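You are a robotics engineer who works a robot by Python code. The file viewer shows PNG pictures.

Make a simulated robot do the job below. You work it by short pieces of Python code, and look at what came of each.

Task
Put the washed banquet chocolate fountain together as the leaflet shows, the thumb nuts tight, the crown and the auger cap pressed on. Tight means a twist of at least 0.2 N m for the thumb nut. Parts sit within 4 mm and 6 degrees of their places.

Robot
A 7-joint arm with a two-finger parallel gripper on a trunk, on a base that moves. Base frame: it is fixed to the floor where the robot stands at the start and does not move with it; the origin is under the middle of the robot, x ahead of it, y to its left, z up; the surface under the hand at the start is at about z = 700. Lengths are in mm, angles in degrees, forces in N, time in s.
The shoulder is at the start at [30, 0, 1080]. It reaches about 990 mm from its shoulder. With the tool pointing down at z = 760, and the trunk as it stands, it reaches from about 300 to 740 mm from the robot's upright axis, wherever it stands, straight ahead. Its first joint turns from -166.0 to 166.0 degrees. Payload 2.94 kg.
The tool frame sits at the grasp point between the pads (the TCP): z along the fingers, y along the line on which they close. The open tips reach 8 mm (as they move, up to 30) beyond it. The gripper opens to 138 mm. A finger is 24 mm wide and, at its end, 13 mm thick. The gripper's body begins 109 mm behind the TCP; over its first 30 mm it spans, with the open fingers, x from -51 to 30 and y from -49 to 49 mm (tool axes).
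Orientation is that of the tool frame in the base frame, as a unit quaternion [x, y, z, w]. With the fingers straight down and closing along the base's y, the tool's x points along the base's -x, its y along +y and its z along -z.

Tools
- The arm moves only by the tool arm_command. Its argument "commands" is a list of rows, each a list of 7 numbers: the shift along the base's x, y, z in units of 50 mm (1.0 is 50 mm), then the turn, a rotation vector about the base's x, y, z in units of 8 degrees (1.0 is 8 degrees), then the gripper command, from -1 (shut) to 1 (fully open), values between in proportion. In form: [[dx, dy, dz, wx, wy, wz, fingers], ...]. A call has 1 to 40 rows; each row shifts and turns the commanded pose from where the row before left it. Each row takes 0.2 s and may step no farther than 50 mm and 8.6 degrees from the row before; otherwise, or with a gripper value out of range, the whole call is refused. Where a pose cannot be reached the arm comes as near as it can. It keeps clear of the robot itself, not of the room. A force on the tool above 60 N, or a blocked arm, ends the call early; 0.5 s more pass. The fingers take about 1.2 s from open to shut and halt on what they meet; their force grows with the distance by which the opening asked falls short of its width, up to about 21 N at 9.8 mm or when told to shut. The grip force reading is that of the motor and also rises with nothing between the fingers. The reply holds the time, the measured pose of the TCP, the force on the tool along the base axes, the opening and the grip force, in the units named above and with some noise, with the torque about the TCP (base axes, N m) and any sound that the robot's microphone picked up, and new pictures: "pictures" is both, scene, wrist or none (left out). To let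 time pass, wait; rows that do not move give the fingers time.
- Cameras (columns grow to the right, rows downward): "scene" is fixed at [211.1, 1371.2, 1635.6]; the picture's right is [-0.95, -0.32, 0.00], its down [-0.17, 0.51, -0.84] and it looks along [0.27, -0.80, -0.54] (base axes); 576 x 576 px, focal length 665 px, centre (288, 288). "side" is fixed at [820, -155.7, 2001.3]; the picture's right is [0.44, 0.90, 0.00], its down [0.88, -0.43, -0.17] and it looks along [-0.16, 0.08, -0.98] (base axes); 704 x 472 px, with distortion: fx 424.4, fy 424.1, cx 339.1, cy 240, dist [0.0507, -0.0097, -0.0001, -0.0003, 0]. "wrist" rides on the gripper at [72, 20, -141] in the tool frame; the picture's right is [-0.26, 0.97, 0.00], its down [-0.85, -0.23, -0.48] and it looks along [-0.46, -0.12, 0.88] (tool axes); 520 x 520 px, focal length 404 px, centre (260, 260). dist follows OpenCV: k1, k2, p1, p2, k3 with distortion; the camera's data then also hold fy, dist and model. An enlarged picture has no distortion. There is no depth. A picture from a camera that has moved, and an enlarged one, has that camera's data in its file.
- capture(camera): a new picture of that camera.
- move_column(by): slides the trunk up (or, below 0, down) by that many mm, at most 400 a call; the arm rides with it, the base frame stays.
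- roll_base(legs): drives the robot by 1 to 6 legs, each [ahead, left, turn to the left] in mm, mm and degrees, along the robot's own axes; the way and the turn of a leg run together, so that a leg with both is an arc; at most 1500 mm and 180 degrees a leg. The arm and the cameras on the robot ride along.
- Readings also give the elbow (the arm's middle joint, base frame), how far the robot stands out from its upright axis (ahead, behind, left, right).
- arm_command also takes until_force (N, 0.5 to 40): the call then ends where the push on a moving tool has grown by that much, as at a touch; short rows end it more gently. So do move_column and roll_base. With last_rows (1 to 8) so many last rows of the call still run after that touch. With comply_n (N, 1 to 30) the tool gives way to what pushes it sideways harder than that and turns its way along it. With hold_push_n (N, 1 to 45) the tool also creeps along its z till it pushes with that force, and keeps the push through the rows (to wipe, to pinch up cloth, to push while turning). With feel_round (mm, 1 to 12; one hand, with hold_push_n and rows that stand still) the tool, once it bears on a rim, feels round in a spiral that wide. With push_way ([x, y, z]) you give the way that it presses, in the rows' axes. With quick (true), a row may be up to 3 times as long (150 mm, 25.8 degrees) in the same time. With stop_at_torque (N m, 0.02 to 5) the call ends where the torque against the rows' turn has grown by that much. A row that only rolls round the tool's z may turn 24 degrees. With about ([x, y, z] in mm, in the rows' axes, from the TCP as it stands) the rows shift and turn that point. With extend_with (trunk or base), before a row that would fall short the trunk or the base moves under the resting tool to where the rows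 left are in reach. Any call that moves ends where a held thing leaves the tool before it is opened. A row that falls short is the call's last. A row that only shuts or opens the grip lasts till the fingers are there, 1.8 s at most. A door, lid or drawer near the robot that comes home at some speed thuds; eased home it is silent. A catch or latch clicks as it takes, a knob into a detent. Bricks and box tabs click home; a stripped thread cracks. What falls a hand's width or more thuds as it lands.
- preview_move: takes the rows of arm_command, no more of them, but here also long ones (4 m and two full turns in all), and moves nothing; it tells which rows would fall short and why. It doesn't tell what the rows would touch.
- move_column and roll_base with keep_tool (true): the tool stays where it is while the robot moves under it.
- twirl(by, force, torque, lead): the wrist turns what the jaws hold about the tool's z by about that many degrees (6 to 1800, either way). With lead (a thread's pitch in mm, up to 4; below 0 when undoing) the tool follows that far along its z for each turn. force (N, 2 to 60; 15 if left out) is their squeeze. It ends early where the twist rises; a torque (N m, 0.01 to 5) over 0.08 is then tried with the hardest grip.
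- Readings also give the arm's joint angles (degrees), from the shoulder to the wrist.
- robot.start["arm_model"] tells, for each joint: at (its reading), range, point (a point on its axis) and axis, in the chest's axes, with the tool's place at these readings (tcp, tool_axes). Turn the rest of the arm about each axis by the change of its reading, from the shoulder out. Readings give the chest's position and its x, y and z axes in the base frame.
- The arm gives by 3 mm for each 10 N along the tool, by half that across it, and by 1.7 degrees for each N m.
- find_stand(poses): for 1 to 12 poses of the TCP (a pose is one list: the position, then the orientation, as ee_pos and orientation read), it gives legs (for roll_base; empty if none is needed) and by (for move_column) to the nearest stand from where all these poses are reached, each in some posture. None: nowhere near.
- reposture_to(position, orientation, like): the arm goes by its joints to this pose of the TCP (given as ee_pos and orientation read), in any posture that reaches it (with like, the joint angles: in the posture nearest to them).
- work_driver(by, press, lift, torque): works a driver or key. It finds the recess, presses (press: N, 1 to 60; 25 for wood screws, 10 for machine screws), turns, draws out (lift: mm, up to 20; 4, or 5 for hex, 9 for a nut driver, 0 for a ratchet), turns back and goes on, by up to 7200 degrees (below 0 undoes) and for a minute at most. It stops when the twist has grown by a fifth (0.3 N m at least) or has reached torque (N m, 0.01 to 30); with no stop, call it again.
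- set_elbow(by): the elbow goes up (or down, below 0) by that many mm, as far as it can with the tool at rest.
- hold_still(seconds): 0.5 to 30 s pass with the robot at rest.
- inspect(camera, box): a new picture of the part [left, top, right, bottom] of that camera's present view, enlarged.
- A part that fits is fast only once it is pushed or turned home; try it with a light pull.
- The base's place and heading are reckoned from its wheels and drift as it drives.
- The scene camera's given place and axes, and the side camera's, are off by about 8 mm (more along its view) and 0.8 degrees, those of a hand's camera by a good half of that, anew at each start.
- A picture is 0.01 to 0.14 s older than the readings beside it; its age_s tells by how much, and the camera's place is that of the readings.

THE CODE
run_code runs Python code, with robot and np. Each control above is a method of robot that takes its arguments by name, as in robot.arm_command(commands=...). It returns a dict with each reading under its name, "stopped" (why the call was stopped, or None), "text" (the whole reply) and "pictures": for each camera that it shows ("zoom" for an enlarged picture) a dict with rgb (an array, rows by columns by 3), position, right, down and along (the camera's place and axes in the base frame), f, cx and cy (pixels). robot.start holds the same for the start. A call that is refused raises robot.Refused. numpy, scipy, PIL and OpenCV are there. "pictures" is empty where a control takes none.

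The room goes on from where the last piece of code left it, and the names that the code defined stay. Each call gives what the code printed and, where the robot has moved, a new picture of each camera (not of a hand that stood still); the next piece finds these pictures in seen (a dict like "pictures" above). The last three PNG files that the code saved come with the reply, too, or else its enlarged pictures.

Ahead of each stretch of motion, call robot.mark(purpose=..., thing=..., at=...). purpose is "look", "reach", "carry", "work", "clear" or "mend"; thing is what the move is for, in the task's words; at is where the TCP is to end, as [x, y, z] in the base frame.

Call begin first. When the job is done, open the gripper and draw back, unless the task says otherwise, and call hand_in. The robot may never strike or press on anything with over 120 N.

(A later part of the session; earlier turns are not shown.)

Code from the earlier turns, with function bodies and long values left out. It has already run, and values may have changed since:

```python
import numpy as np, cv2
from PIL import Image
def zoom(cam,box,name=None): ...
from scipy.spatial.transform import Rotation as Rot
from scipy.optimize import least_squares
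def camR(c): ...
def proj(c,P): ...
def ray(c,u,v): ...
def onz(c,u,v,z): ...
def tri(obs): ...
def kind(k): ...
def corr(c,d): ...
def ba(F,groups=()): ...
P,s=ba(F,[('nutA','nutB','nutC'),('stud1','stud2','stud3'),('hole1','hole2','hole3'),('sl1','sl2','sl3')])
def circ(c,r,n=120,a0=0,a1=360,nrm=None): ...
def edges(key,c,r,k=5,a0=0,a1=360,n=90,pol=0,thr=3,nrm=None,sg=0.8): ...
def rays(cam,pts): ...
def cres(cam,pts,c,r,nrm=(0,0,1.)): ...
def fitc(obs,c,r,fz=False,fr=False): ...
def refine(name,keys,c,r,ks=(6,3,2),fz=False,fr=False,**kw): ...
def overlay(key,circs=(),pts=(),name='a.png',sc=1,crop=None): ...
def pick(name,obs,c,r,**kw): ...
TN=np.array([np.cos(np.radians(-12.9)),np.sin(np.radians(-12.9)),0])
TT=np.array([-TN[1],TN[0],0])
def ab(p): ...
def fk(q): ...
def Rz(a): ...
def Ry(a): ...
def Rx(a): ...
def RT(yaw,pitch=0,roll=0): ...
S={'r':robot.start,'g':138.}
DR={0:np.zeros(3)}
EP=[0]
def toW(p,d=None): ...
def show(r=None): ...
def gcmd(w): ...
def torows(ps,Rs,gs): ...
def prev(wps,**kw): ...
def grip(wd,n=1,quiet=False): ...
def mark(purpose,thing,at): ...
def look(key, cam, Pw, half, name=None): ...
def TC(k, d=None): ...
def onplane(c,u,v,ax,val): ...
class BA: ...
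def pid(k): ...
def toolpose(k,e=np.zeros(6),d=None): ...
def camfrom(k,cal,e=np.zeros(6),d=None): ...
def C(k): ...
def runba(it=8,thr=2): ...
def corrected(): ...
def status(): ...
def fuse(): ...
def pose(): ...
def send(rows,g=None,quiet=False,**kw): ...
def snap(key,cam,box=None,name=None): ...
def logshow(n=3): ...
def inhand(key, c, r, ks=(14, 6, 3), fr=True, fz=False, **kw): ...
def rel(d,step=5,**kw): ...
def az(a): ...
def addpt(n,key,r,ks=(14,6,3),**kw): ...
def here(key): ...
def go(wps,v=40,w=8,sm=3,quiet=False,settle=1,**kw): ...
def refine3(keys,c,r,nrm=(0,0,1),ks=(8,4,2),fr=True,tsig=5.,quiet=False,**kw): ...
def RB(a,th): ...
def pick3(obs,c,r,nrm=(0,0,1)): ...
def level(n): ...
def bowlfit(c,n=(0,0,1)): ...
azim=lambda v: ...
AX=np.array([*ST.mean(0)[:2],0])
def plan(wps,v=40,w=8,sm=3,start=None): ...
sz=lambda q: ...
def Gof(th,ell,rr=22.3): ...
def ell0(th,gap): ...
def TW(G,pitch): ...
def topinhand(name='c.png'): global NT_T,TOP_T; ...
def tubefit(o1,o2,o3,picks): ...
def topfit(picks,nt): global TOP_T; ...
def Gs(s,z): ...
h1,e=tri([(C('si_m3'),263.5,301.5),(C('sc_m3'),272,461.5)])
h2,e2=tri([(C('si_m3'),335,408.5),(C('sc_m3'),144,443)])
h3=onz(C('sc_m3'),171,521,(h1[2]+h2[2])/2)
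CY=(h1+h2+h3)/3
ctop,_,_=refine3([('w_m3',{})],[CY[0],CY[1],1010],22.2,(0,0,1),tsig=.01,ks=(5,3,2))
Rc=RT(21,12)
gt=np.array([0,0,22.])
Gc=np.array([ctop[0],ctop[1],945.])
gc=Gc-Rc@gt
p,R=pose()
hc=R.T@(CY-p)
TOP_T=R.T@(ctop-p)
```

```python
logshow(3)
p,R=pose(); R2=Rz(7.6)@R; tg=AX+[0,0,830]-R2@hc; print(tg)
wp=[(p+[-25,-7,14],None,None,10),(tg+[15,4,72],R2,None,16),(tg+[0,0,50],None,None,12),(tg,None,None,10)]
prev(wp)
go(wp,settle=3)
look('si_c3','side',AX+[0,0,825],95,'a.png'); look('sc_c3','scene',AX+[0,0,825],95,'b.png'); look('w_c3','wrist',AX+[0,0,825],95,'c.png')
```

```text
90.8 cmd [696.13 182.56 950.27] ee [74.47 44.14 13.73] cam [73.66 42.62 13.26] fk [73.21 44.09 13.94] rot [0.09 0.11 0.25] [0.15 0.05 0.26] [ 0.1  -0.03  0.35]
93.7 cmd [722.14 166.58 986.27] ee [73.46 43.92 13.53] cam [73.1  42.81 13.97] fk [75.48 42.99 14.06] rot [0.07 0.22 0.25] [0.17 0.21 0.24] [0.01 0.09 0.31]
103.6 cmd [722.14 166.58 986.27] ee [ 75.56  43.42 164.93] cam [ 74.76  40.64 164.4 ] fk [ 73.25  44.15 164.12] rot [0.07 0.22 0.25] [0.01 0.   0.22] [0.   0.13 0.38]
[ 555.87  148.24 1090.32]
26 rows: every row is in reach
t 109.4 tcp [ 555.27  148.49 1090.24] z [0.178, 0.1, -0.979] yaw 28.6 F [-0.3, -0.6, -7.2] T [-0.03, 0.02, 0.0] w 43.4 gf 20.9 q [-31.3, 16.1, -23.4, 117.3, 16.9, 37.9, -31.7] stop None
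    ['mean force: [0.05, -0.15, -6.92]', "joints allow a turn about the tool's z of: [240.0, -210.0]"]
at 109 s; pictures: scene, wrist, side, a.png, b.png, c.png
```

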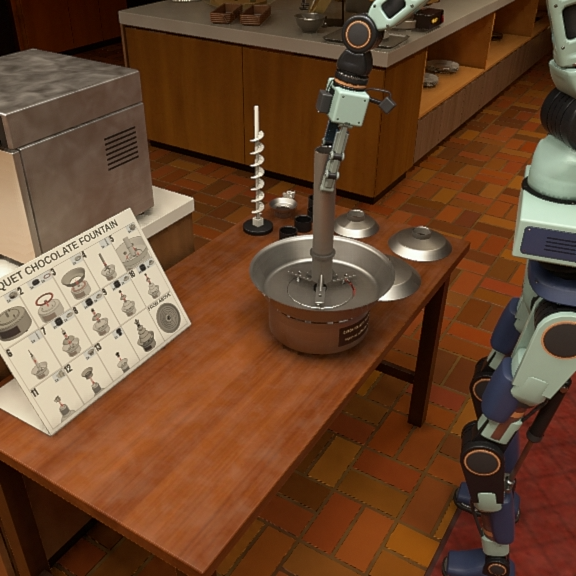

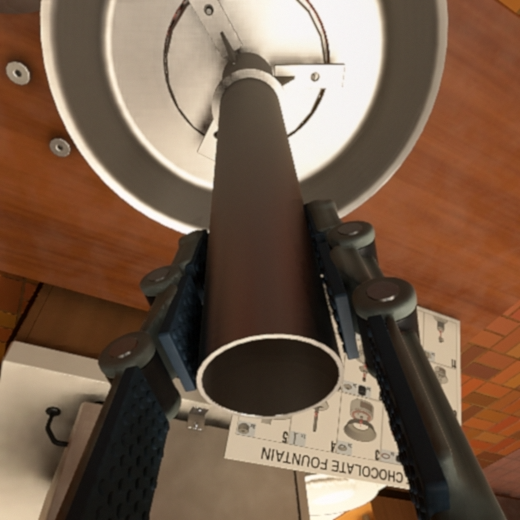

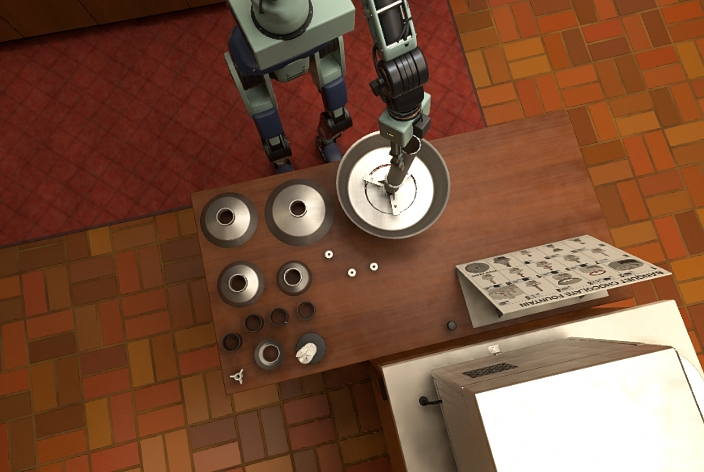

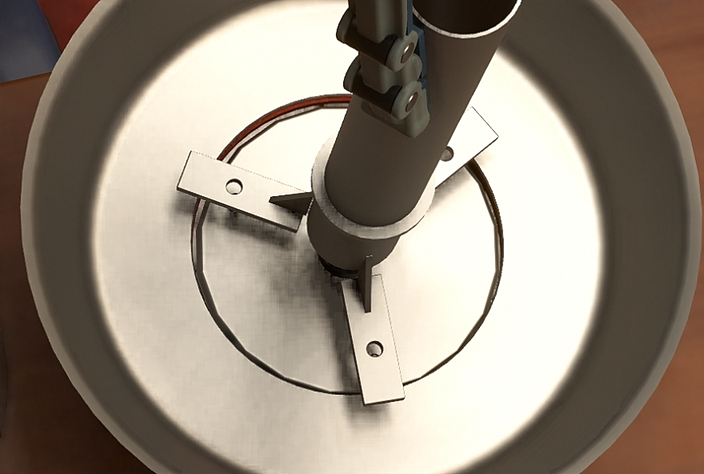

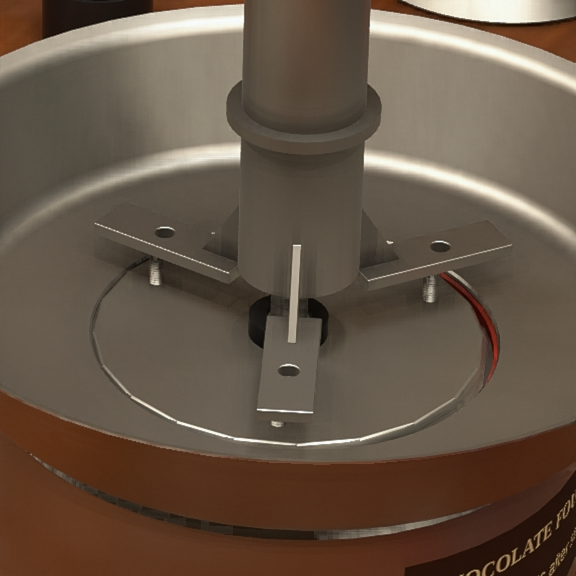

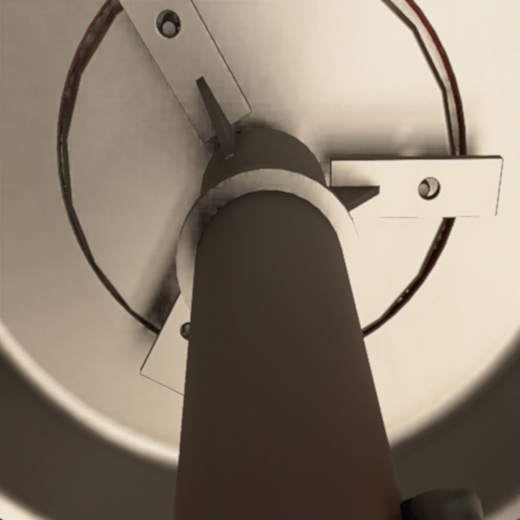

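```python
ST=np.array([P['stud%d'%i] for i in (1,2,3)])
def holes(obs):
    out=[]
    for o in obs:
        X,e=tri([(C(k),a,b) for k,a,b in o]); out.append(X); print(X,e)
    return np.array(out)
Hh=holes([[('si_c3',234.3,186.5),('sc_c3',440,246.5)],[('si_c3',374.7,349),('sc_c3',165,233)],[('si_c3',446,154),('sc_c3',288.7,370.5)]])
print('hole-stud',Hh-ST,(Hh-ST).mean(0),azim(Hh-Hh.mean(0))-azim(ST-AX))
look('w_ha','wrist',Hh[0],14); look('w_hb','wrist',Hh[2],14); look('si_ha','side',Hh[1],14)
Image.fromarray(np.hstack([overlay('w_ha',[(Hh[0],4),(ST[0],3)],name=None),overlay('w_hb',[(Hh[2],4),(ST[2],3)],name=None)])).save('a.png')
overlay('si_ha',[(Hh[1],4),(ST[1],3)],name='b.png')
```

```text
[511.12 107.62 830.  ] [0. 0.]
[612.34 131.81 828.52] [0. 0.]
[540.89 207.41 829.48] [0.1 0.1]
hole-stud [[-2.92 -0.2  11.59]
 [-2.76 -0.15 10.08]
 [-2.79 -0.41 11.01]] [-2.82 -0.25 10.89] [-0.1   0.12  0.  ]
at 109 s; pictures: a.png, b.png
```

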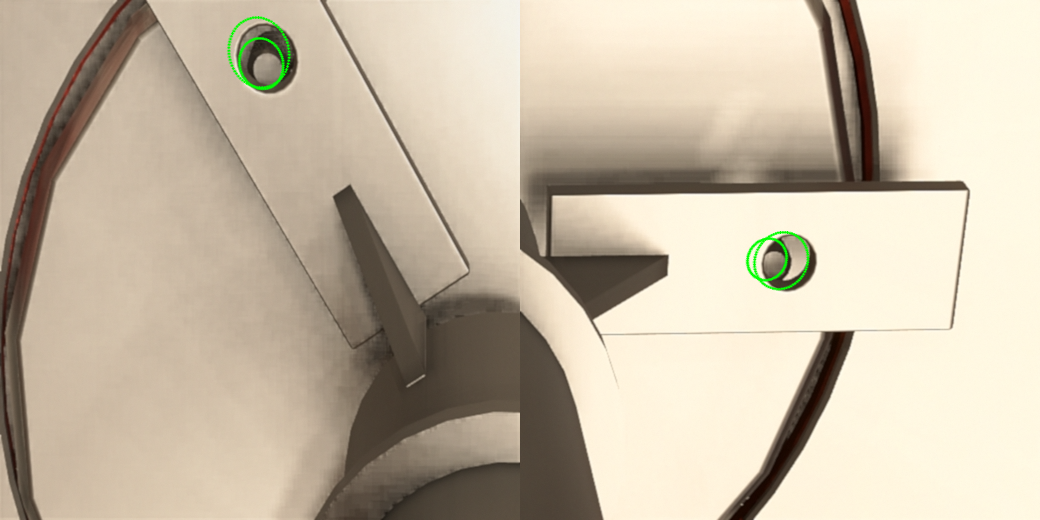

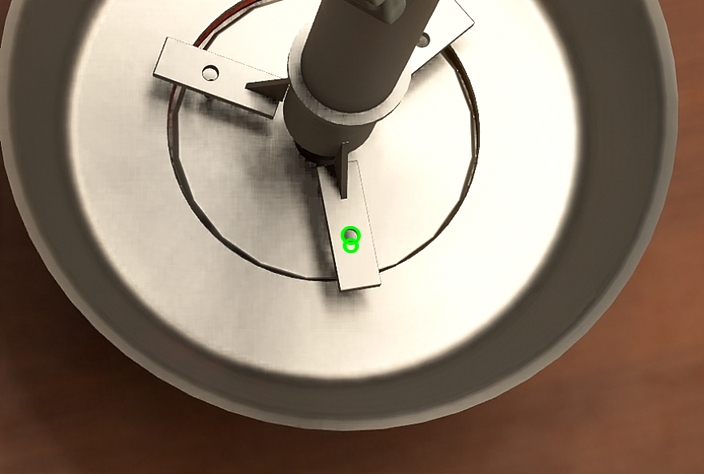

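```python
rel([2.8,0.25,-4],step=2.5,quiet=True)
rel([0,0,-18],step=2.5,until_force=6)
look('si_c3','side',AX+[0,0,815],95,'a.png'); look('sc_c3','scene',AX+[0,0,815],95,'b.png'); look('w_c3','wrist',AX+[0,0,815],95,'c.png')
```

```text
t 112.3 tcp [ 558.15  148.36 1072.7 ] z [0.18, 0.099, -0.979] yaw 28.6 F [-0.1, 1.0, -5.0] T [0.03, 0.07, -0.01] w 43.4 gf 20.7 q [-30.1, 18.1, -22.3, 117.9, 18.6, 35.4, -33.4] stop stopped in row 8: the force on the tool changed by as much as was asked; the commanded pose now lies on the row's line, as far along as the tool got
    ["joints allow a turn about the tool's z of: [240.0, -210.0]", "stopped in row 8: the force on the tool changed by as much as was asked; the commanded pose now lies on the row's line, as far along as the tool got"]
at 112 s; pictures: scene, wrist, side, a.png, b.png, c.png
```

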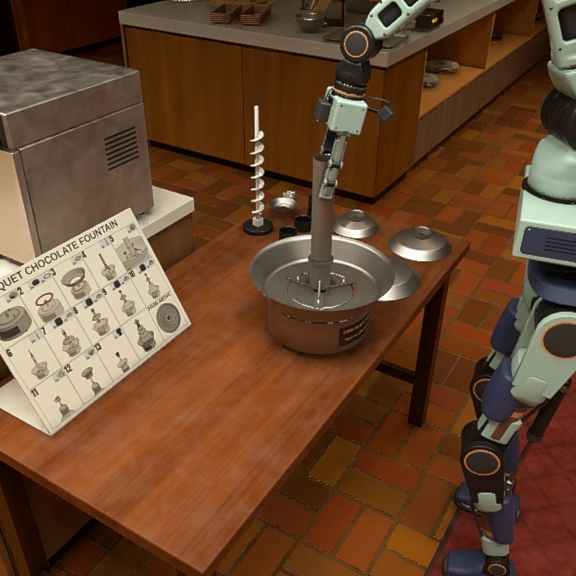

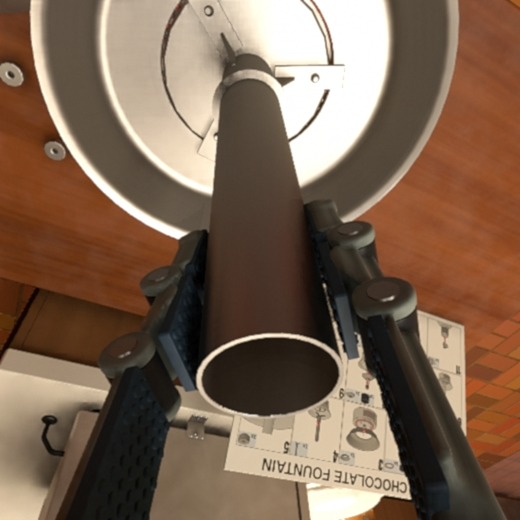

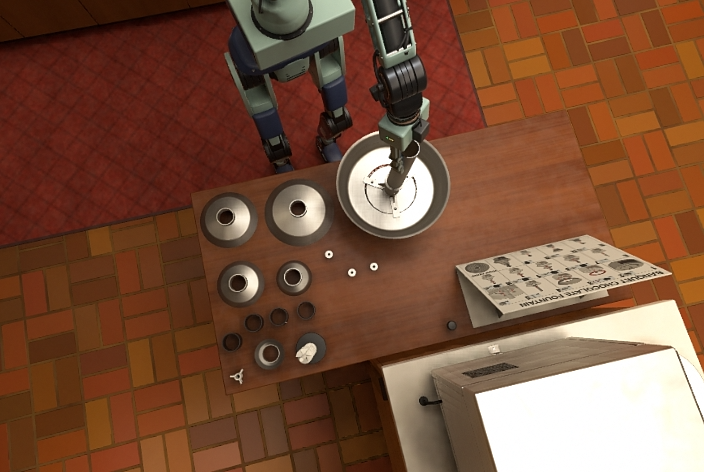

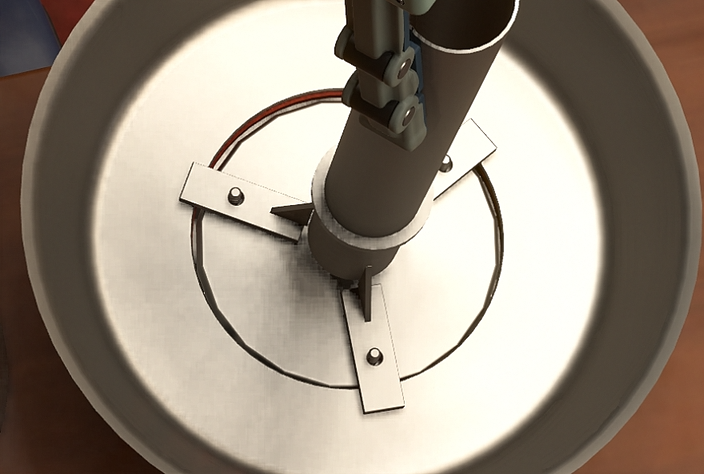

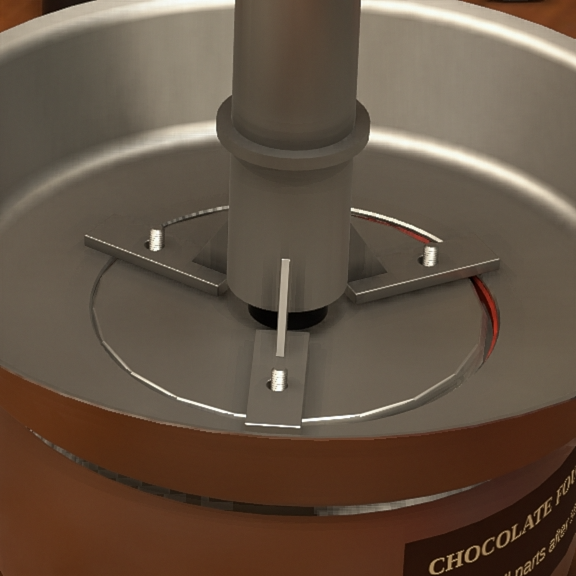

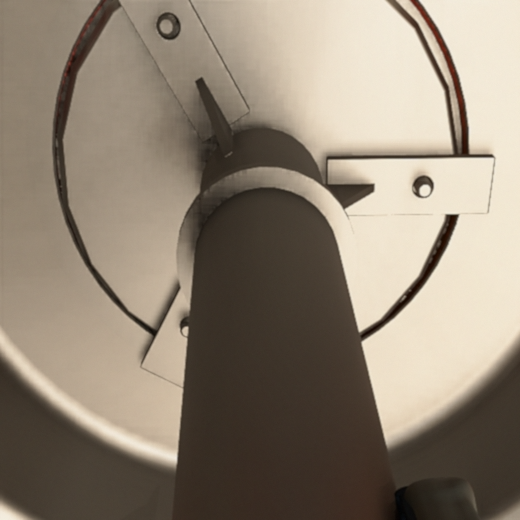

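```python
rel([0,0,-3.5],step=2,quiet=True)
p,R=pose(); mark('clear','cylinder',p-R[:,2]*40+[-70,-40,0])
grip(62)
look('si_c5','side',AX+[0,0,815],95,'a.png'); look('sc_c5','scene',AX+[0,0,830],75,'b.png'); snap('w_c5','wrist')
def boxpts(x0,x1,y0,y1,z0,z1,d=3):
    g=np.stack(np.meshgrid(*[np.linspace(a,b,max(2,int(abs(b-a)/d)+1)) for a,b in ((x0,x1),(y0,y1),(z0,z1))],indexing='ij'),-1)
    m=np.zeros(g.shape[:3],bool); m[[0,-1]]=1; m[:,[0,-1]]=1; m[:,:,[0,-1]]=1; return g[m]
def cylx(hx,y,z,r):
    a=np.linspace(0,2*np.pi,20,endpoint=False); return np.array([[x,y+r*np.cos(t),z+r*np.sin(t)] for x in np.linspace(-hx,hx,9) for t in a])
def sph(c,r,n=300):
    i=np.arange(n)+.5; ph=np.arccos(1-2*i/n); th=np.pi*(1+5**.5)*i; return np.array(c)+r*np.c_[np.cos(th)*np.sin(ph),np.sin(th)*np.sin(ph),np.cos(ph)]
def handpts(w):
    h=w/2; dz=np.sqrt(69**2-min(abs(h+14.5-34),68)**2)-69
    f={'tip':boxpts(-12,12,h,h+13,-6+dz,28.8+dz,2),'link':np.vstack([cylx(14.5,h+13.7,-8+dz,9),boxpts(-12,12,h+2,h+20,-48+dz,-8+dz),cylx(15,h+14.5,-49+dz,10.5)]+[cylx(14,h+14.5+(34-h-14.5)*t,(-49+dz)*(1-t)-118*t,11) for t in np.linspace(0,1,10)])}
    f={k:np.vstack([v,v*[1,-1,1]]) for k,v in f.items()}
    a=np.linspace(0,2*np.pi,30)
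    f['body']=boxpts(-30,30,-49,49,-180,-109,5); f['box']=boxpts(-51,-30,-20,20,-175,-120,4)
    f['wrist']=np.vstack([np.array([[38*np.cos(t),38*np.sin(t),z] for t in a for z in range(-245,-175,10)]),sph([0,0,-272],58)])
    f['cam']=np.vstack([sph([84,23,-160],28),boxpts(30,75,5,25,-175,-158,5)])
    return f
def fountain_clear(Q):
    d=Q-AX; r=np.hypot(d[:,0],d[:,1]); z=Q[:,2]
    def cyl(R_,z0,z1): return np.hypot(np.maximum(r-R_,0),np.maximum(np.maximum(z0-z,z-z1),0))+np.minimum(np.maximum(r-R_,np.maximum(z0-z,z-z1)),0)
    out={'tube':cyl(22.4,812,1117).min(),'flange':cyl(28.2,882,889).min()}
    g=[]
    for a in azim(ST-AX):
        s=d@az(a); t=abs(d@az(a+90))-1.5; e=((s-42)*24+(z-810.5)*20)/np.hypot(24,20)
        g.append(np.where(s>15,np.hypot(np.maximum(t,0),np.maximum(e,0))+np.minimum(np.maximum(t,e),0),99).min())
    out['gusset']=min(g); out['rim']=np.hypot(np.maximum(abs(r-157)-4,0),z-859).min()
    return out
def nutpose(i,phi,lean,ztop,xo=0,depth=10.5):
    # pads across the nut; the lowest tip corner lies 'depth' under the nut's top
    R=RT(azim(ST[i]-AX)-180+phi,lean); l=np.radians(lean)
    tipz=ztop-depth+(12-xo)*np.sin(abs(l)) if lean>0 else ztop-depth+(12+xo)*np.sin(abs(l))
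    return np.array([ST[i][0],ST[i][1],tipz])-R@np.array([xo,0,28.5]),R
hp=handpts(32)
for lean,xo in [(10,0),(12,0),(14,0),(14,-3),(17,0),(17,-3)]:
    print('lean',lean,'xo',xo)
    for phi in (-60,-52,-45,0,45,52,60):
        p_,R_=nutpose(0,phi,lean,822.5,xo,11)
        res={k:fountain_clear(p_+v@R_.T) for k,v in hp.items()}
        print('  ',phi,sorted([(round(float(c),1),k,o) for k,d in res.items() for o,c in d.items()])[:3])
```

```text
t 114.7 tcp [ 557.53  148.06 1072.2 ] z [0.182, 0.1, -0.978] yaw 28.6 F [-0.1, 0.1, -0.4] T [-0.01, -0.01, -0.02] w 61.9 gf 0.1 q [-30.0, 18.2, -22.1, 118.0, 18.7, 35.1, -33.5] stop None
    ['mean force: [-0.09, 0.1, -0.57]', "joints allow a turn about the tool's z of: [240.0, -210.0]"]
lean 10 xo 0
   -60 [(-1.0, 'tip', 'gusset'), (2.2, 'body', 'tube'), (2.3, 'link', 'flange')]
   -52 [(0.6, 'tip', 'gusset'), (7.4, 'link', 'flange'), (7.6, 'link', 'tube')]
   -45 [(2.4, 'tip', 'gusset'), (6.4, 'box', 'tube'), (11.1, 'tip', 'tube')]
   0 [(13.2, 'box', 'tube'), (16.5, 'tip', 'gusset'), (28.4, 'tip', 'tube')]
   45 [(2.4, 'tip', 'gusset'), (6.4, 'box', 'tube'), (11.1, 'tip', 'tube')]
   52 [(0.6, 'tip', 'gusset'), (7.4, 'link', 'flange'), (7.6, 'link', 'tube')]
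   60 [(-1.0, 'tip', 'gusset'), (2.2, 'body', 'tube'), (2.3, 'link', 'flange')]
lean 12 xo 0
   -60 [(-0.5, 'tip', 'gusset'), (4.3, 'link', 'tube'), (4.7, 'link', 'flange')]
   -52 [(1.1, 'tip', 'gusset'), (8.7, 'link', 'tube'), (8.8, 'tip', 'tube')]
   -45 [(2.9, 'tip', 'gusset'), (10.1, 'box', 'tube'), (11.1, 'tip', 'tube')]
   0 [(16.8, 'tip', 'gusset'), (18.7, 'box', 'tube'), (28.5, 'tip', 'tube')]
   45 [(2.9, 'tip', 'gusset'), (10.1, 'box', 'tube'), (11.1, 'tip', 'tube')]
   52 [(1.1, 'tip', 'gusset'), (8.7, 'link', 'tube'), (8.8, 'tip', 'tube')]
   60 [(-0.5, 'tip', 'gusset'), (4.3, 'link', 'tube'), (4.7, 'link', 'flange')]
lean 14 xo 0
   -60 [(-0.4, 'tip', 'gusset'), (5.4, 'link', 'tube'), (7.1, 'link', 'flange')]
   -52 [(1.7, 'tip', 'gusset'), (8.9, 'tip', 'tube'), (9.8, 'link', 'tube')]
   -45 [(3.4, 'tip', 'gusset'), (11.2, 'tip', 'tube'), (13.9, 'link', 'tube')]
   0 [(17.1, 'tip', 'gusset'), (24.1, 'box', 'tube'), (28.6, 'tip', 'tube')]
   45 [(3.4, 'tip', 'gusset'), (11.2, 'tip', 'tube'), (13.9, 'link', 'tube')]
   52 [(1.7, 'tip', 'gusset'), (8.9, 'tip', 'tube'), (9.8, 'link', 'tube')]
   60 [(-0.4, 'tip', 'gusset'), (5.4, 'link', 'tube'), (7.1, 'link', 'flange')]
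lean 14 xo -3
   -60 [(1.6, 'tip', 'gusset'), (8.0, 'link', 'tube'), (8.9, 'tip', 'tube')]
   -52 [(4.1, 'tip', 'gusset'), (11.3, 'tip', 'tube'), (12.6, 'link', 'tube')]
   -45 [(5.9, 'tip', 'gusset'), (13.9, 'tip', 'tube'), (16.6, 'box', 'tube')]
   0 [(18.4, 'tip', 'gusset'), (27.0, 'box', 'tube'), (31.3, 'tip', 'tube')]
   45 [(5.9, 'tip', 'gusset'), (13.9, 'tip', 'tube'), (16.6, 'box', 'tube')]
   52 [(4.1, 'tip', 'gusset'), (11.3, 'tip', 'tube'), (12.6, 'link', 'tube')]
   60 [(1.6, 'tip', 'gusset'), (8.0, 'link', 'tube'), (8.9, 'tip', 'tube')]
lean 17 xo 0
   -60 [(-0.2, 'tip', 'gusset'), (7.1, 'link', 'tube'), (7.1, 'tip', 'tube')]
   -52 [(2.2, 'tip', 'gusset'), (9.0, 'tip', 'tube'), (11.5, 'link', 'tube')]
   -45 [(4.2, 'tip', 'gusset'), (11.4, 'tip', 'tube'), (15.5, 'link', 'tube')]
   0 [(17.6, 'tip', 'gusset'), (28.7, 'tip', 'tube'), (32.3, 'box', 'tube')]
   45 [(4.2, 'tip', 'gusset'), (11.4, 'tip', 'tube'), (15.5, 'link', 'tube')]
   52 [(2.2, 'tip', 'gusset'), (9.0, 'tip', 'tube'), (11.5, 'link', 'tube')]
   60 [(-0.2, 'tip', 'gusset'), (7.1, 'link', 'tube'), (7.1, 'tip', 'tube')]
lean 17 xo -3
   -60 [(2.3, 'tip', 'gusset'), (9.0, 'tip', 'tube'), (9.6, 'link', 'tube')]
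   -52 [(4.8, 'tip', 'gusset'), (11.3, 'tip', 'tube'), (14.2, 'link', 'tube')]
   -45 [(6.6, 'tip', 'gusset'), (14.0, 'tip', 'tube'), (18.4, 'link', 'tube')]
   0 [(19.0, 'tip', 'gusset'), (31.4, 'tip', 'tube'), (35.2, 'box', 'tube')]
   45 [(6.6, 'tip', 'gusset'), (14.0, 'tip', 'tube'), (18.4, 'link', 'tube')]
   52 [(4.8, 'tip', 'gusset'), (11.3, 'tip', 'tube'), (14.2, 'link', 'tube')]
   60 [(2.3, 'tip', 'gusset'), (9.0, 'tip', 'tube'), (9.6, 'link', 'tube')]
at 115 s; pictures: scene, wrist, side, a.png, b.png
```

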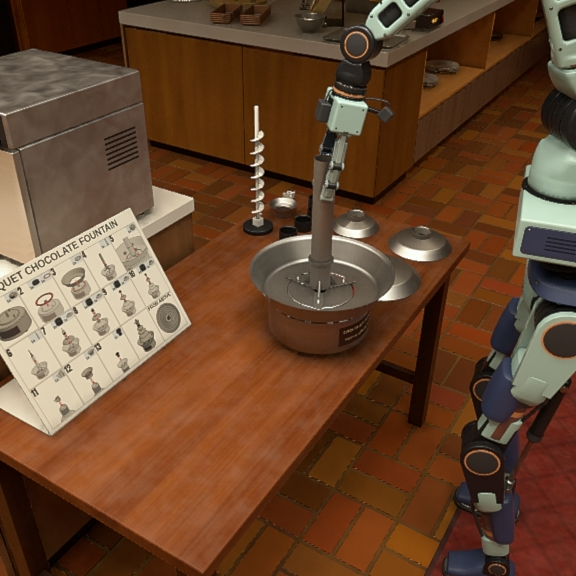

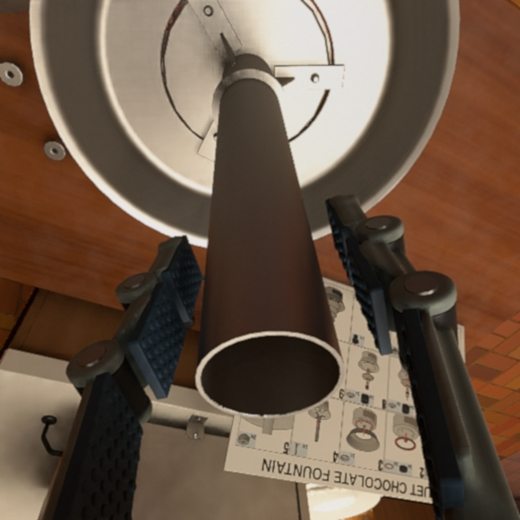

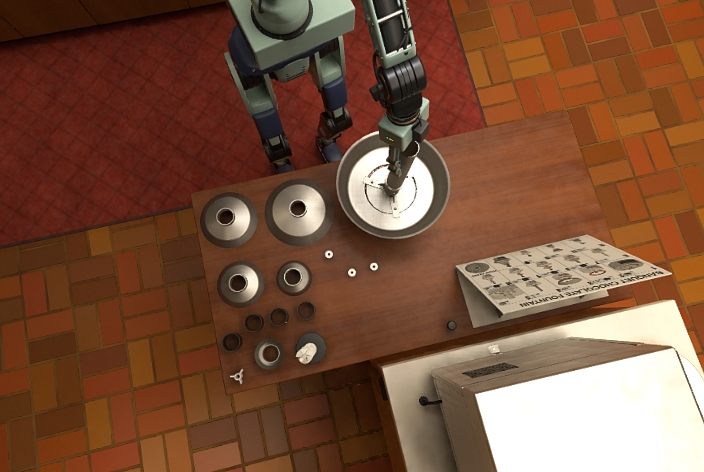

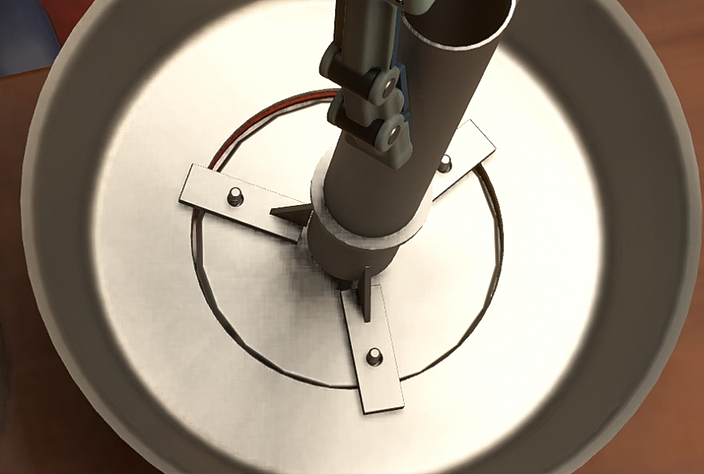

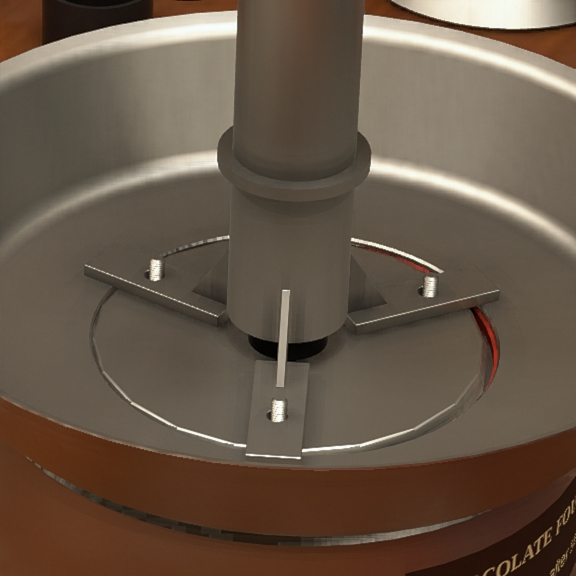

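```python
b=runba(thr=2.5)
OB={}   # things as stacks of upright cylinders: x,y,r,z0,z1
def setob(n,c,*rs): OB[n]=[(c[0],c[1],*r) for r in rs]
setob('tube',AX,(22.4,812,1118),(28.2,882,889)); setob('base',AX,(115,700,807))
Tp={'t1':(473.6,-119,110,49),'t2':(400.8,-328,90.5,45),'t3':(603,-375.5,72,45),'t4':(657,-221.8,55,38)}
for n,(x,y,r,h) in Tp.items(): setob(n,(x,y),(r,700,712),(r*.8,700,700+h*.55),(r*.55,700,700+h*.7),(27,700,700+h))
for n in ('sl1','sl2','sl3','sl4'): setob(n,P[n],(26.5,700,731))
setob('crown',P['crown'],(43,700,736)); setob('spider',P['spider'],(24,700,724)); setob('auger',P['augtop'],(20,700,1000),(6,700,1066),(45,700,713)); setob('cap',(991,143),(15,700,732))
for n in ('nutA','nutB','nutC'): setob(n,P[n],(12.4,700,712))
def clear_pts(Q,skip=()):
    out={}
    for n,cs in OB.items():
        if n in skip: continue
        m=1e9
        for x,y,r,z0,z1 in cs:
            dr=np.hypot(Q[:,0]-x,Q[:,1]-y)-r; dz=np.maximum(z0-Q[:,2],Q[:,2]-z1)
            m=min(m,(np.hypot(np.maximum(dr,0),np.maximum(dz,0))+np.minimum(np.maximum(dr,dz),0)).min())
        out[n]=m
    r=np.hypot(Q[:,0]-555,Q[:,1]-150); t=np.clip(((r-127)*30+(Q[:,2]-807)*52)/(30**2+52**2),0,1)
    out['bowl']=np.hypot(r-127-30*t,Q[:,2]-807-52*t).min()-3
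    a=Q@TN; bb=Q@TT; out['table']=np.where((a>350)&(a<985),Q[:,2]-700,99).min()
    tt=np.clip(((a-767)*152+(Q[:,2]-700)*268)/(152**2+268**2),0,1); dl=np.hypot(a-767-152*tt,Q[:,2]-700-268*tt)
    out['leaflet']=np.hypot(np.where((a-767)*268-(Q[:,2]-700)*152>0,np.maximum(Q[:,2]-968,0),dl),np.maximum(424-bb,0)).min()
    return {k:v for k,v in out.items() if k not in skip}
def check(wps,skip=(),extra=None,w=None,**kw):
    rows,g=plan(wps,**kw); p,R=pose(); W=Rz(DR[EP[0]][2]); best={}; cache={}
    for i,row in enumerate(rows):
        p=p+W@np.array(row[:3])*50; R=Rot.from_rotvec(np.radians(W@np.array(row[3:6])*8)).as_matrix()@R
        ww=w or round(69*(row[6]+1))
        if ww not in cache:
            cache[ww]=handpts(ww)
            if extra is not None: cache[ww]['held']=extra
        for k,v in cache[ww].items():
            for o,c in clear_pts(p+v[::2]@R.T,skip).items():
                if c<best.get(o,(1e9,))[0]: best[o]=(round(float(c),1),o,k,i)
    print(len(rows),'rows',sorted(best.values())[:4],'|',robot.preview_move(commands=rows[:40])['text'])
LEAN=13; XO=-2
def nutgrasp(c,yaw,lean=LEAN,xo=XO,depth=10.5):
    R=RT(yaw,lean); l=np.radians(lean); tipz=c[2]-depth+(12-xo*np.sign(lean))*np.sin(abs(l))
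    return np.array([c[0],c[1],tipz])-R@np.array([xo,0,28.7]),R
look('si_nA','side',P['nutA'],20,'a.png')
p,R=pose(); pg,Rg=nutgrasp(P['nutA'],25)
wp=[(p-az(28.6)*60,None,62,20),([535,0,1010],RT(25,13),62,40),(pg-Rg[:,2]*110,Rg,36,40),(pg-Rg[:,2]*45,Rg,36,25)]
check(wp)
```

```text
17 rows [(7.6, 'tube', 'tip', 0), (32.4, 'bowl', 'tip', 10), (38.7, 'nutA', 'tip', 16), (43.8, 't1', 'tip', 16)] | every row is in reach
at 115 s; pictures: scene, wrist, side, a.png
```

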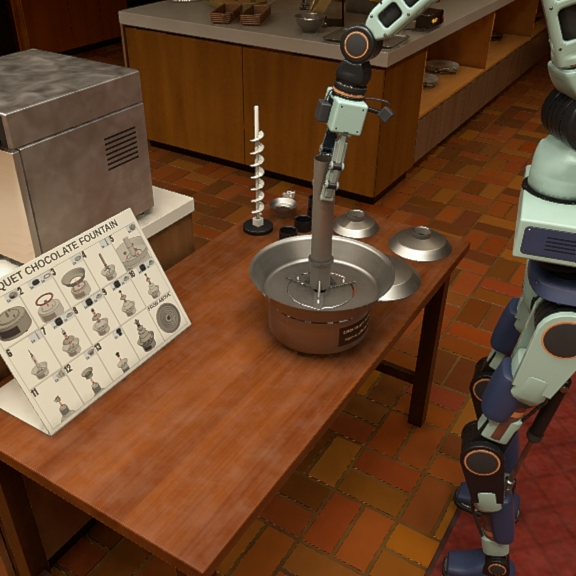

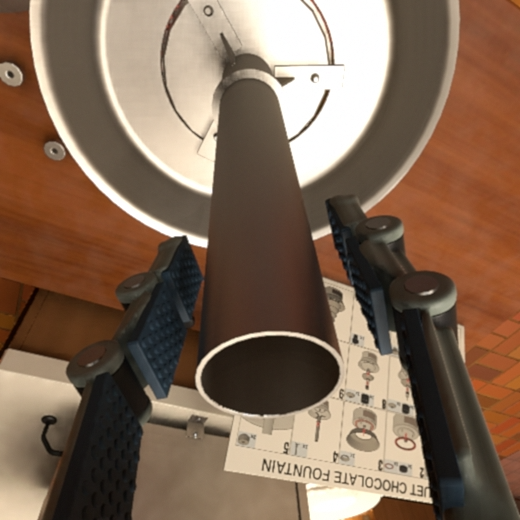

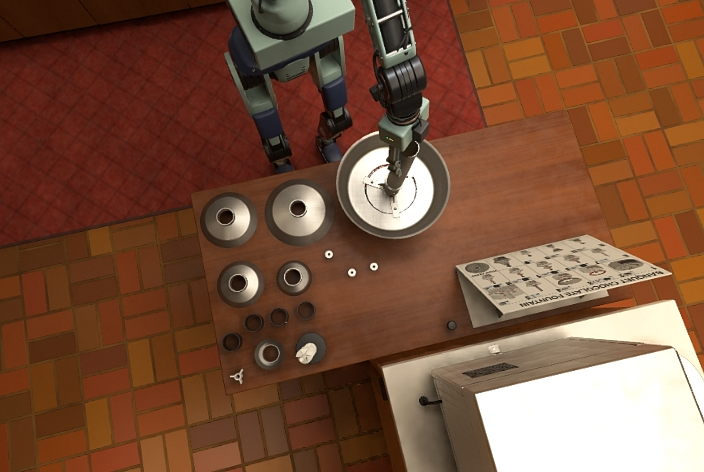

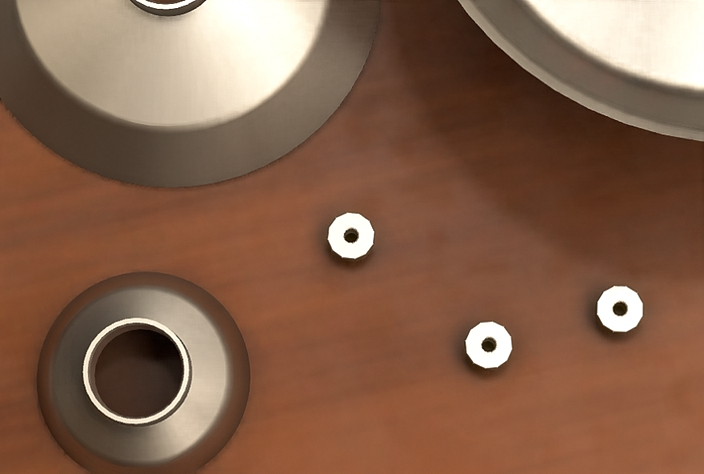

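```python
def nutfit(key,c,ks=(12,5,3),pol=-1,fz=True,**kw):
    c=np.array(c,float); cam=C(key); ph=0; r=11.75
    for k in ks:
        pts=edges(key,c,r,k=k,n=180,pol=pol,**kw); d=rays(cam,pts)
        def f(x,ph0=None):
            z=c[2] if fz else x[4]; rr=x[3] if fz else r0
            Q=cam['position']+d*((z-cam['position'][2])/d[:,2])[:,None]-[x[0],x[1],z]
            th=(azim(Q)-x[2]+15)%30-15; return np.hypot(Q[:,0],Q[:,1])*np.cos(np.radians(th))-rr
        r0=NUTR
        best=min((least_squares(f,[c[0],c[1],a,11.6,c[2]],loss='cauchy',f_scale=.08) for a in (0,10,20)),key=lambda s:s.cost)
        x=best.x; c=np.array([x[0],x[1],c[2] if fz else x[4]])
    print('nut',c,'flats at %.1f'%(x[2]%30),'r %.2f'%x[3],'med %.3f'%np.median(abs(best.fun)),len(pts)); return c,x[2]%30
NUTR=11.55
for k,n in (('w_nB','nutB'),('w_nC','nutC')): nutfit(k,P[n])
for n in ('nutA','nutB','nutC'): c,ph=nutfit('si_nA',P[n],ks=(3,2))
c,ph=nutfit('w_nuts',P['nutA'],ks=(3,2))
yawA=(ph-90-10)%30+10; print(yawA)
p,R=pose(); pg,Rg=nutgrasp(P['nutA'],yawA)
mark('reach','thumb nut',pg)
wp=[(p-az(28.6)*60,None,62,20),([535,0,1010],Rg,62,40),(pg-Rg[:,2]*110,Rg,36,40),(pg-Rg[:,2]*35,Rg,36,25)]
go(wp,settle=2)
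look('w_nA','wrist',P['nutA'],20); c,ph=nutfit('w_nA',P['nutA']); overlay('w_nA',[(c,11.7)],name='a.png')
c2,_=nutfit('w_nA',c,fz=False)
```

```text
nut [719.77 -54.78 711.76] flats at 9.6 r 11.56 med 0.025 148
nut [732.61  14.14 711.77] flats at 2.2 r 11.57 med 0.020 165
nut [638.1  -93.78 711.78] flats at 27.9 r 11.67 med 0.041 180
nut [719.95 -54.82 711.76] flats at 9.6 r 11.68 med 0.035 180
nut [732.81  14.07 711.77] flats at 2.0 r 11.66 med 0.042 180
nut [638.19 -93.82 711.78] flats at 28.3 r 11.89 med 0.047 180
28.253097507405613
t 118.6 tcp [ 624.   -101.67  763.85] z [0.196, 0.105, -0.975] yaw 28.2 F [0.1, 0.5, 0.8] T [-0.03, -0.01, 0.01] w 36.1 gf 0.1 q [19.2, 65.8, -1.8, 93.7, 44.0, 16.2, -90.1] stop None
    ['mean force: [0.17, -0.15, -0.48]', "joints allow a turn about the tool's z of: [280.0, -170.0]"]
nut [639.12 -93.44 711.78] flats at 28.1 r 11.62 med 0.048 163
nut [637.74 -93.96 713.68] flats at 28.1 r 11.60 med 0.032 151
at 119 s; pictures: scene, wrist, side, a.png
```

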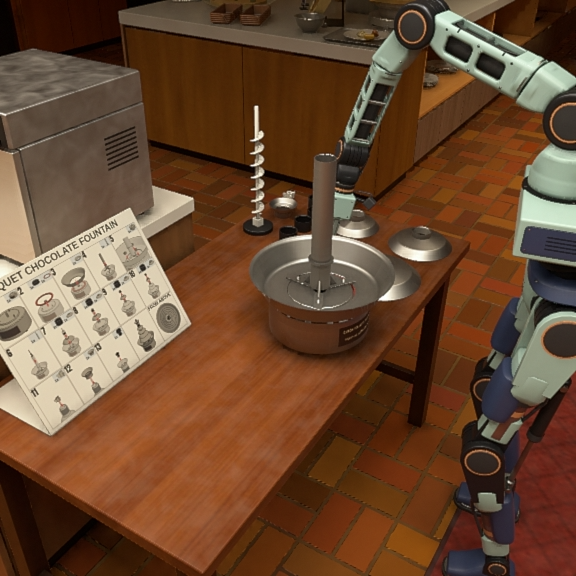

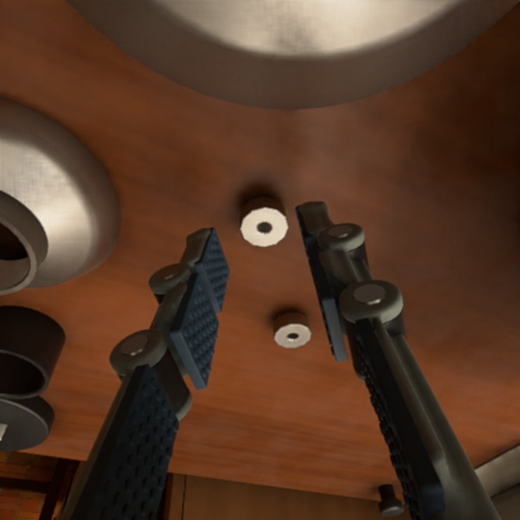

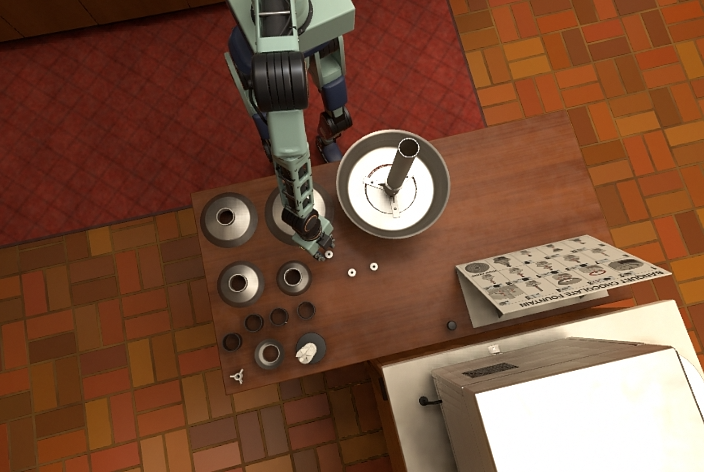

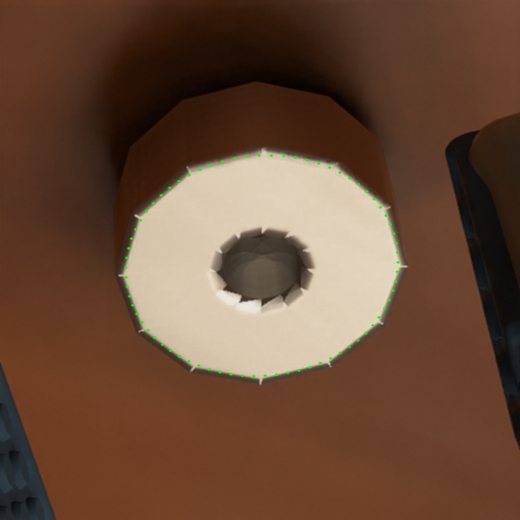

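```python
cn=np.array([638.7,-93.6,712.2]); pg,Rg=nutgrasp(cn,28.1)
go([(pg-Rg[:,2]*6,Rg,36,15),(pg,Rg,36,5)],sm=2,settle=2)
grip(14)
look('w_nA2','wrist',cn,20); c,ph=nutfit('w_nA2',P['nutA']); c2,_=nutfit('w_nA2',c,fz=False); overlay('w_nA2',[(c,11.7)],name='a.png')
p,R=pose(); print(R.T@(c-p),R.T@(c2-p))
```

```text
t 119.9 tcp [631.97 -97.38 732.56] z [0.205, 0.109, -0.973] yaw 28.2 F [0.1, 0.1, -0.2] T [0.02, 0.01, 0.05] w 36.1 gf 0.1 q [19.6, 70.9, -0.6, 89.4, 45.0, 14.8, -91.1] stop None
    ['mean force: [-0.03, 0.21, 0.45]', "joints allow a turn about the tool's z of: [280.0, -170.0]"]
t 120.7 tcp [631.93 -97.39 732.52] z [0.205, 0.109, -0.973] yaw 28.2 F [-0.4, 0.2, 0.2] T [-0.01, -0.01, -0.02] w 23.9 gf 18.8 q [19.6, 70.9, -0.6, 89.4, 45.0, 14.8, -91.1] stop None
    ['mean force: [0.02, 0.1, -0.19]', "joints allow a turn about the tool's z of: [280.0, -170.0]"]
nut [639.92 -93.44 711.78] flats at 28.0 r 11.57 med 0.020 149
nut [638.68 -93.8  713.13] flats at 27.8 r 11.60 med 0.046 137
[-3.86 -0.28 22.24] [-2.95 -0.01 20.63]
at 121 s; pictures: scene, wrist, side, a.png
```

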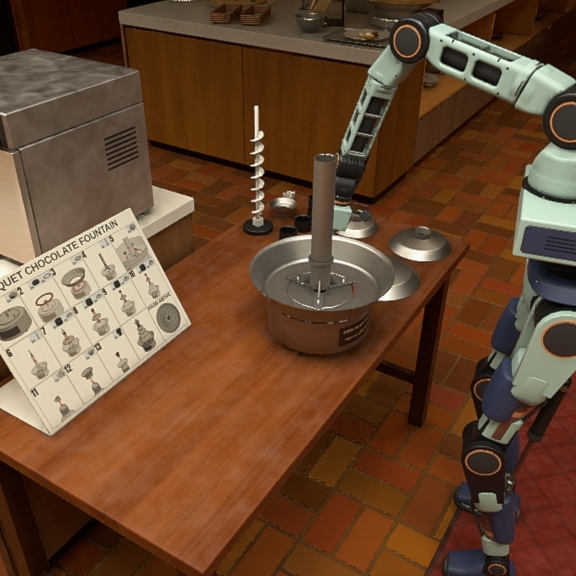

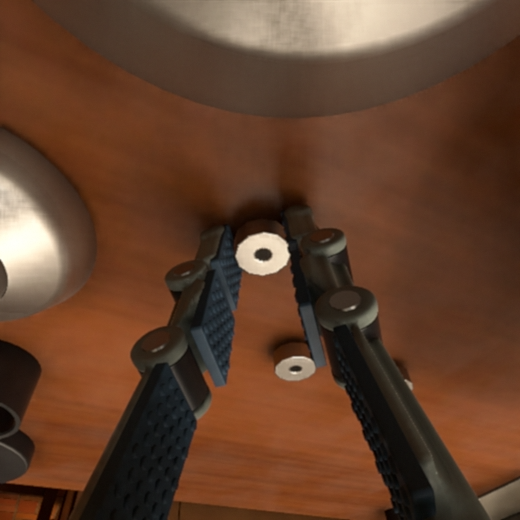

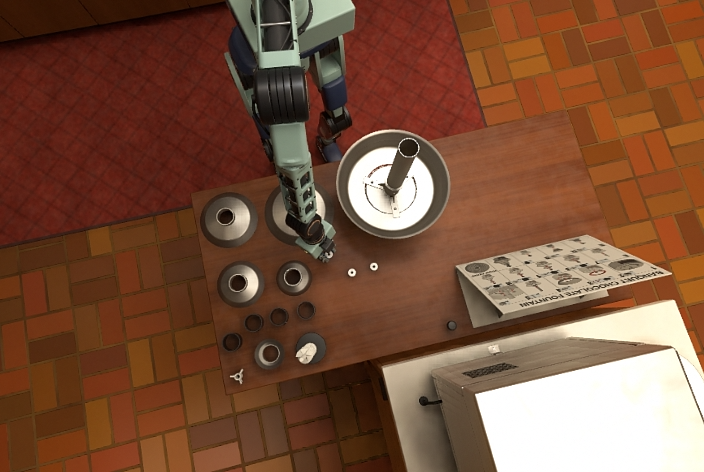

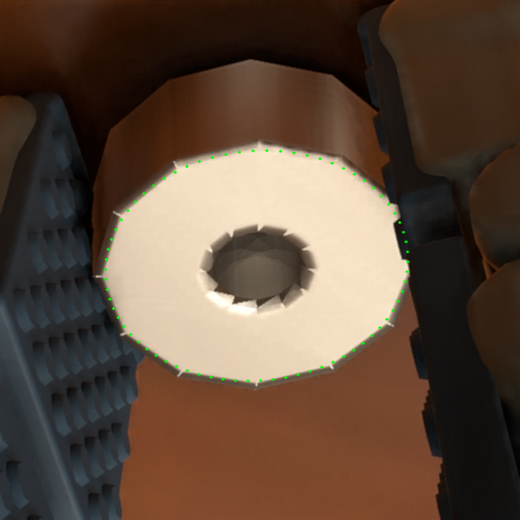

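```python
NT=np.array([-2.95,0,20.6])
def npose(i,phi,ztop,lean=LEAN,nt=None,dxy=(0,0),yaw0=None):
    R=RT((azim(ST[i]-AX)-180 if yaw0 is None else yaw0)+phi,lean); return np.array([ST[i][0]+dxy[0],ST[i][1]+dxy[1],ztop])-R@(NT if nt is None else nt),R
ph_,Rh=npose(0,45,837); p,R=pose()
out=az(azim(ST[0]-AX))
wp=[(p+[0,-5,60],None,None,25),([590,-45,925],RT(50,13),None,40),(ph_+out*28+[0,0,62],Rh,None,30),(ph_+out*4+[0,0,12],None,None,15),(ph_,None,None,8)]
check(wp,w=24,skip=('nutA',),extra=sph(NT+[1.3,0,6],14,60))
mark('carry','thumb nut',ph_-[0,0,8])
go(wp,settle=2)
look('w_s1','wrist',ST[0]+[0,0,8],25,'a.png'); look('sc_s1','scene',ST[0]+[0,0,8],25,'b.png'); look('si_s1','side',ST[0]+[0,0,8],25,'c.png')
```

```text
19 rows [(1.5, 'table', 'held', 0), (10.1, 'base', 'held', 18), (13.7, 'tube', 'box', 18), (22.9, 'bowl', 'held', 8)] | every row is in reach
t 125.0 tcp [514.32 101.52 855.86] z [0.011, 0.221, -0.975] yaw 88.1 F [0.2, -0.1, 0.1] T [0.01, 0.01, 0.02] w 23.9 gf 18.8 q [7.9, 46.8, 8.3, 119.1, 25.6, 15.7, -115.1] stop None
    ['mean force: [-0.05, -0.09, -0.13]', "joints allow a turn about the tool's z of: [320.0, -140.0]"]
at 125 s; pictures: scene, wrist, side, a.png, b.png, c.png
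```

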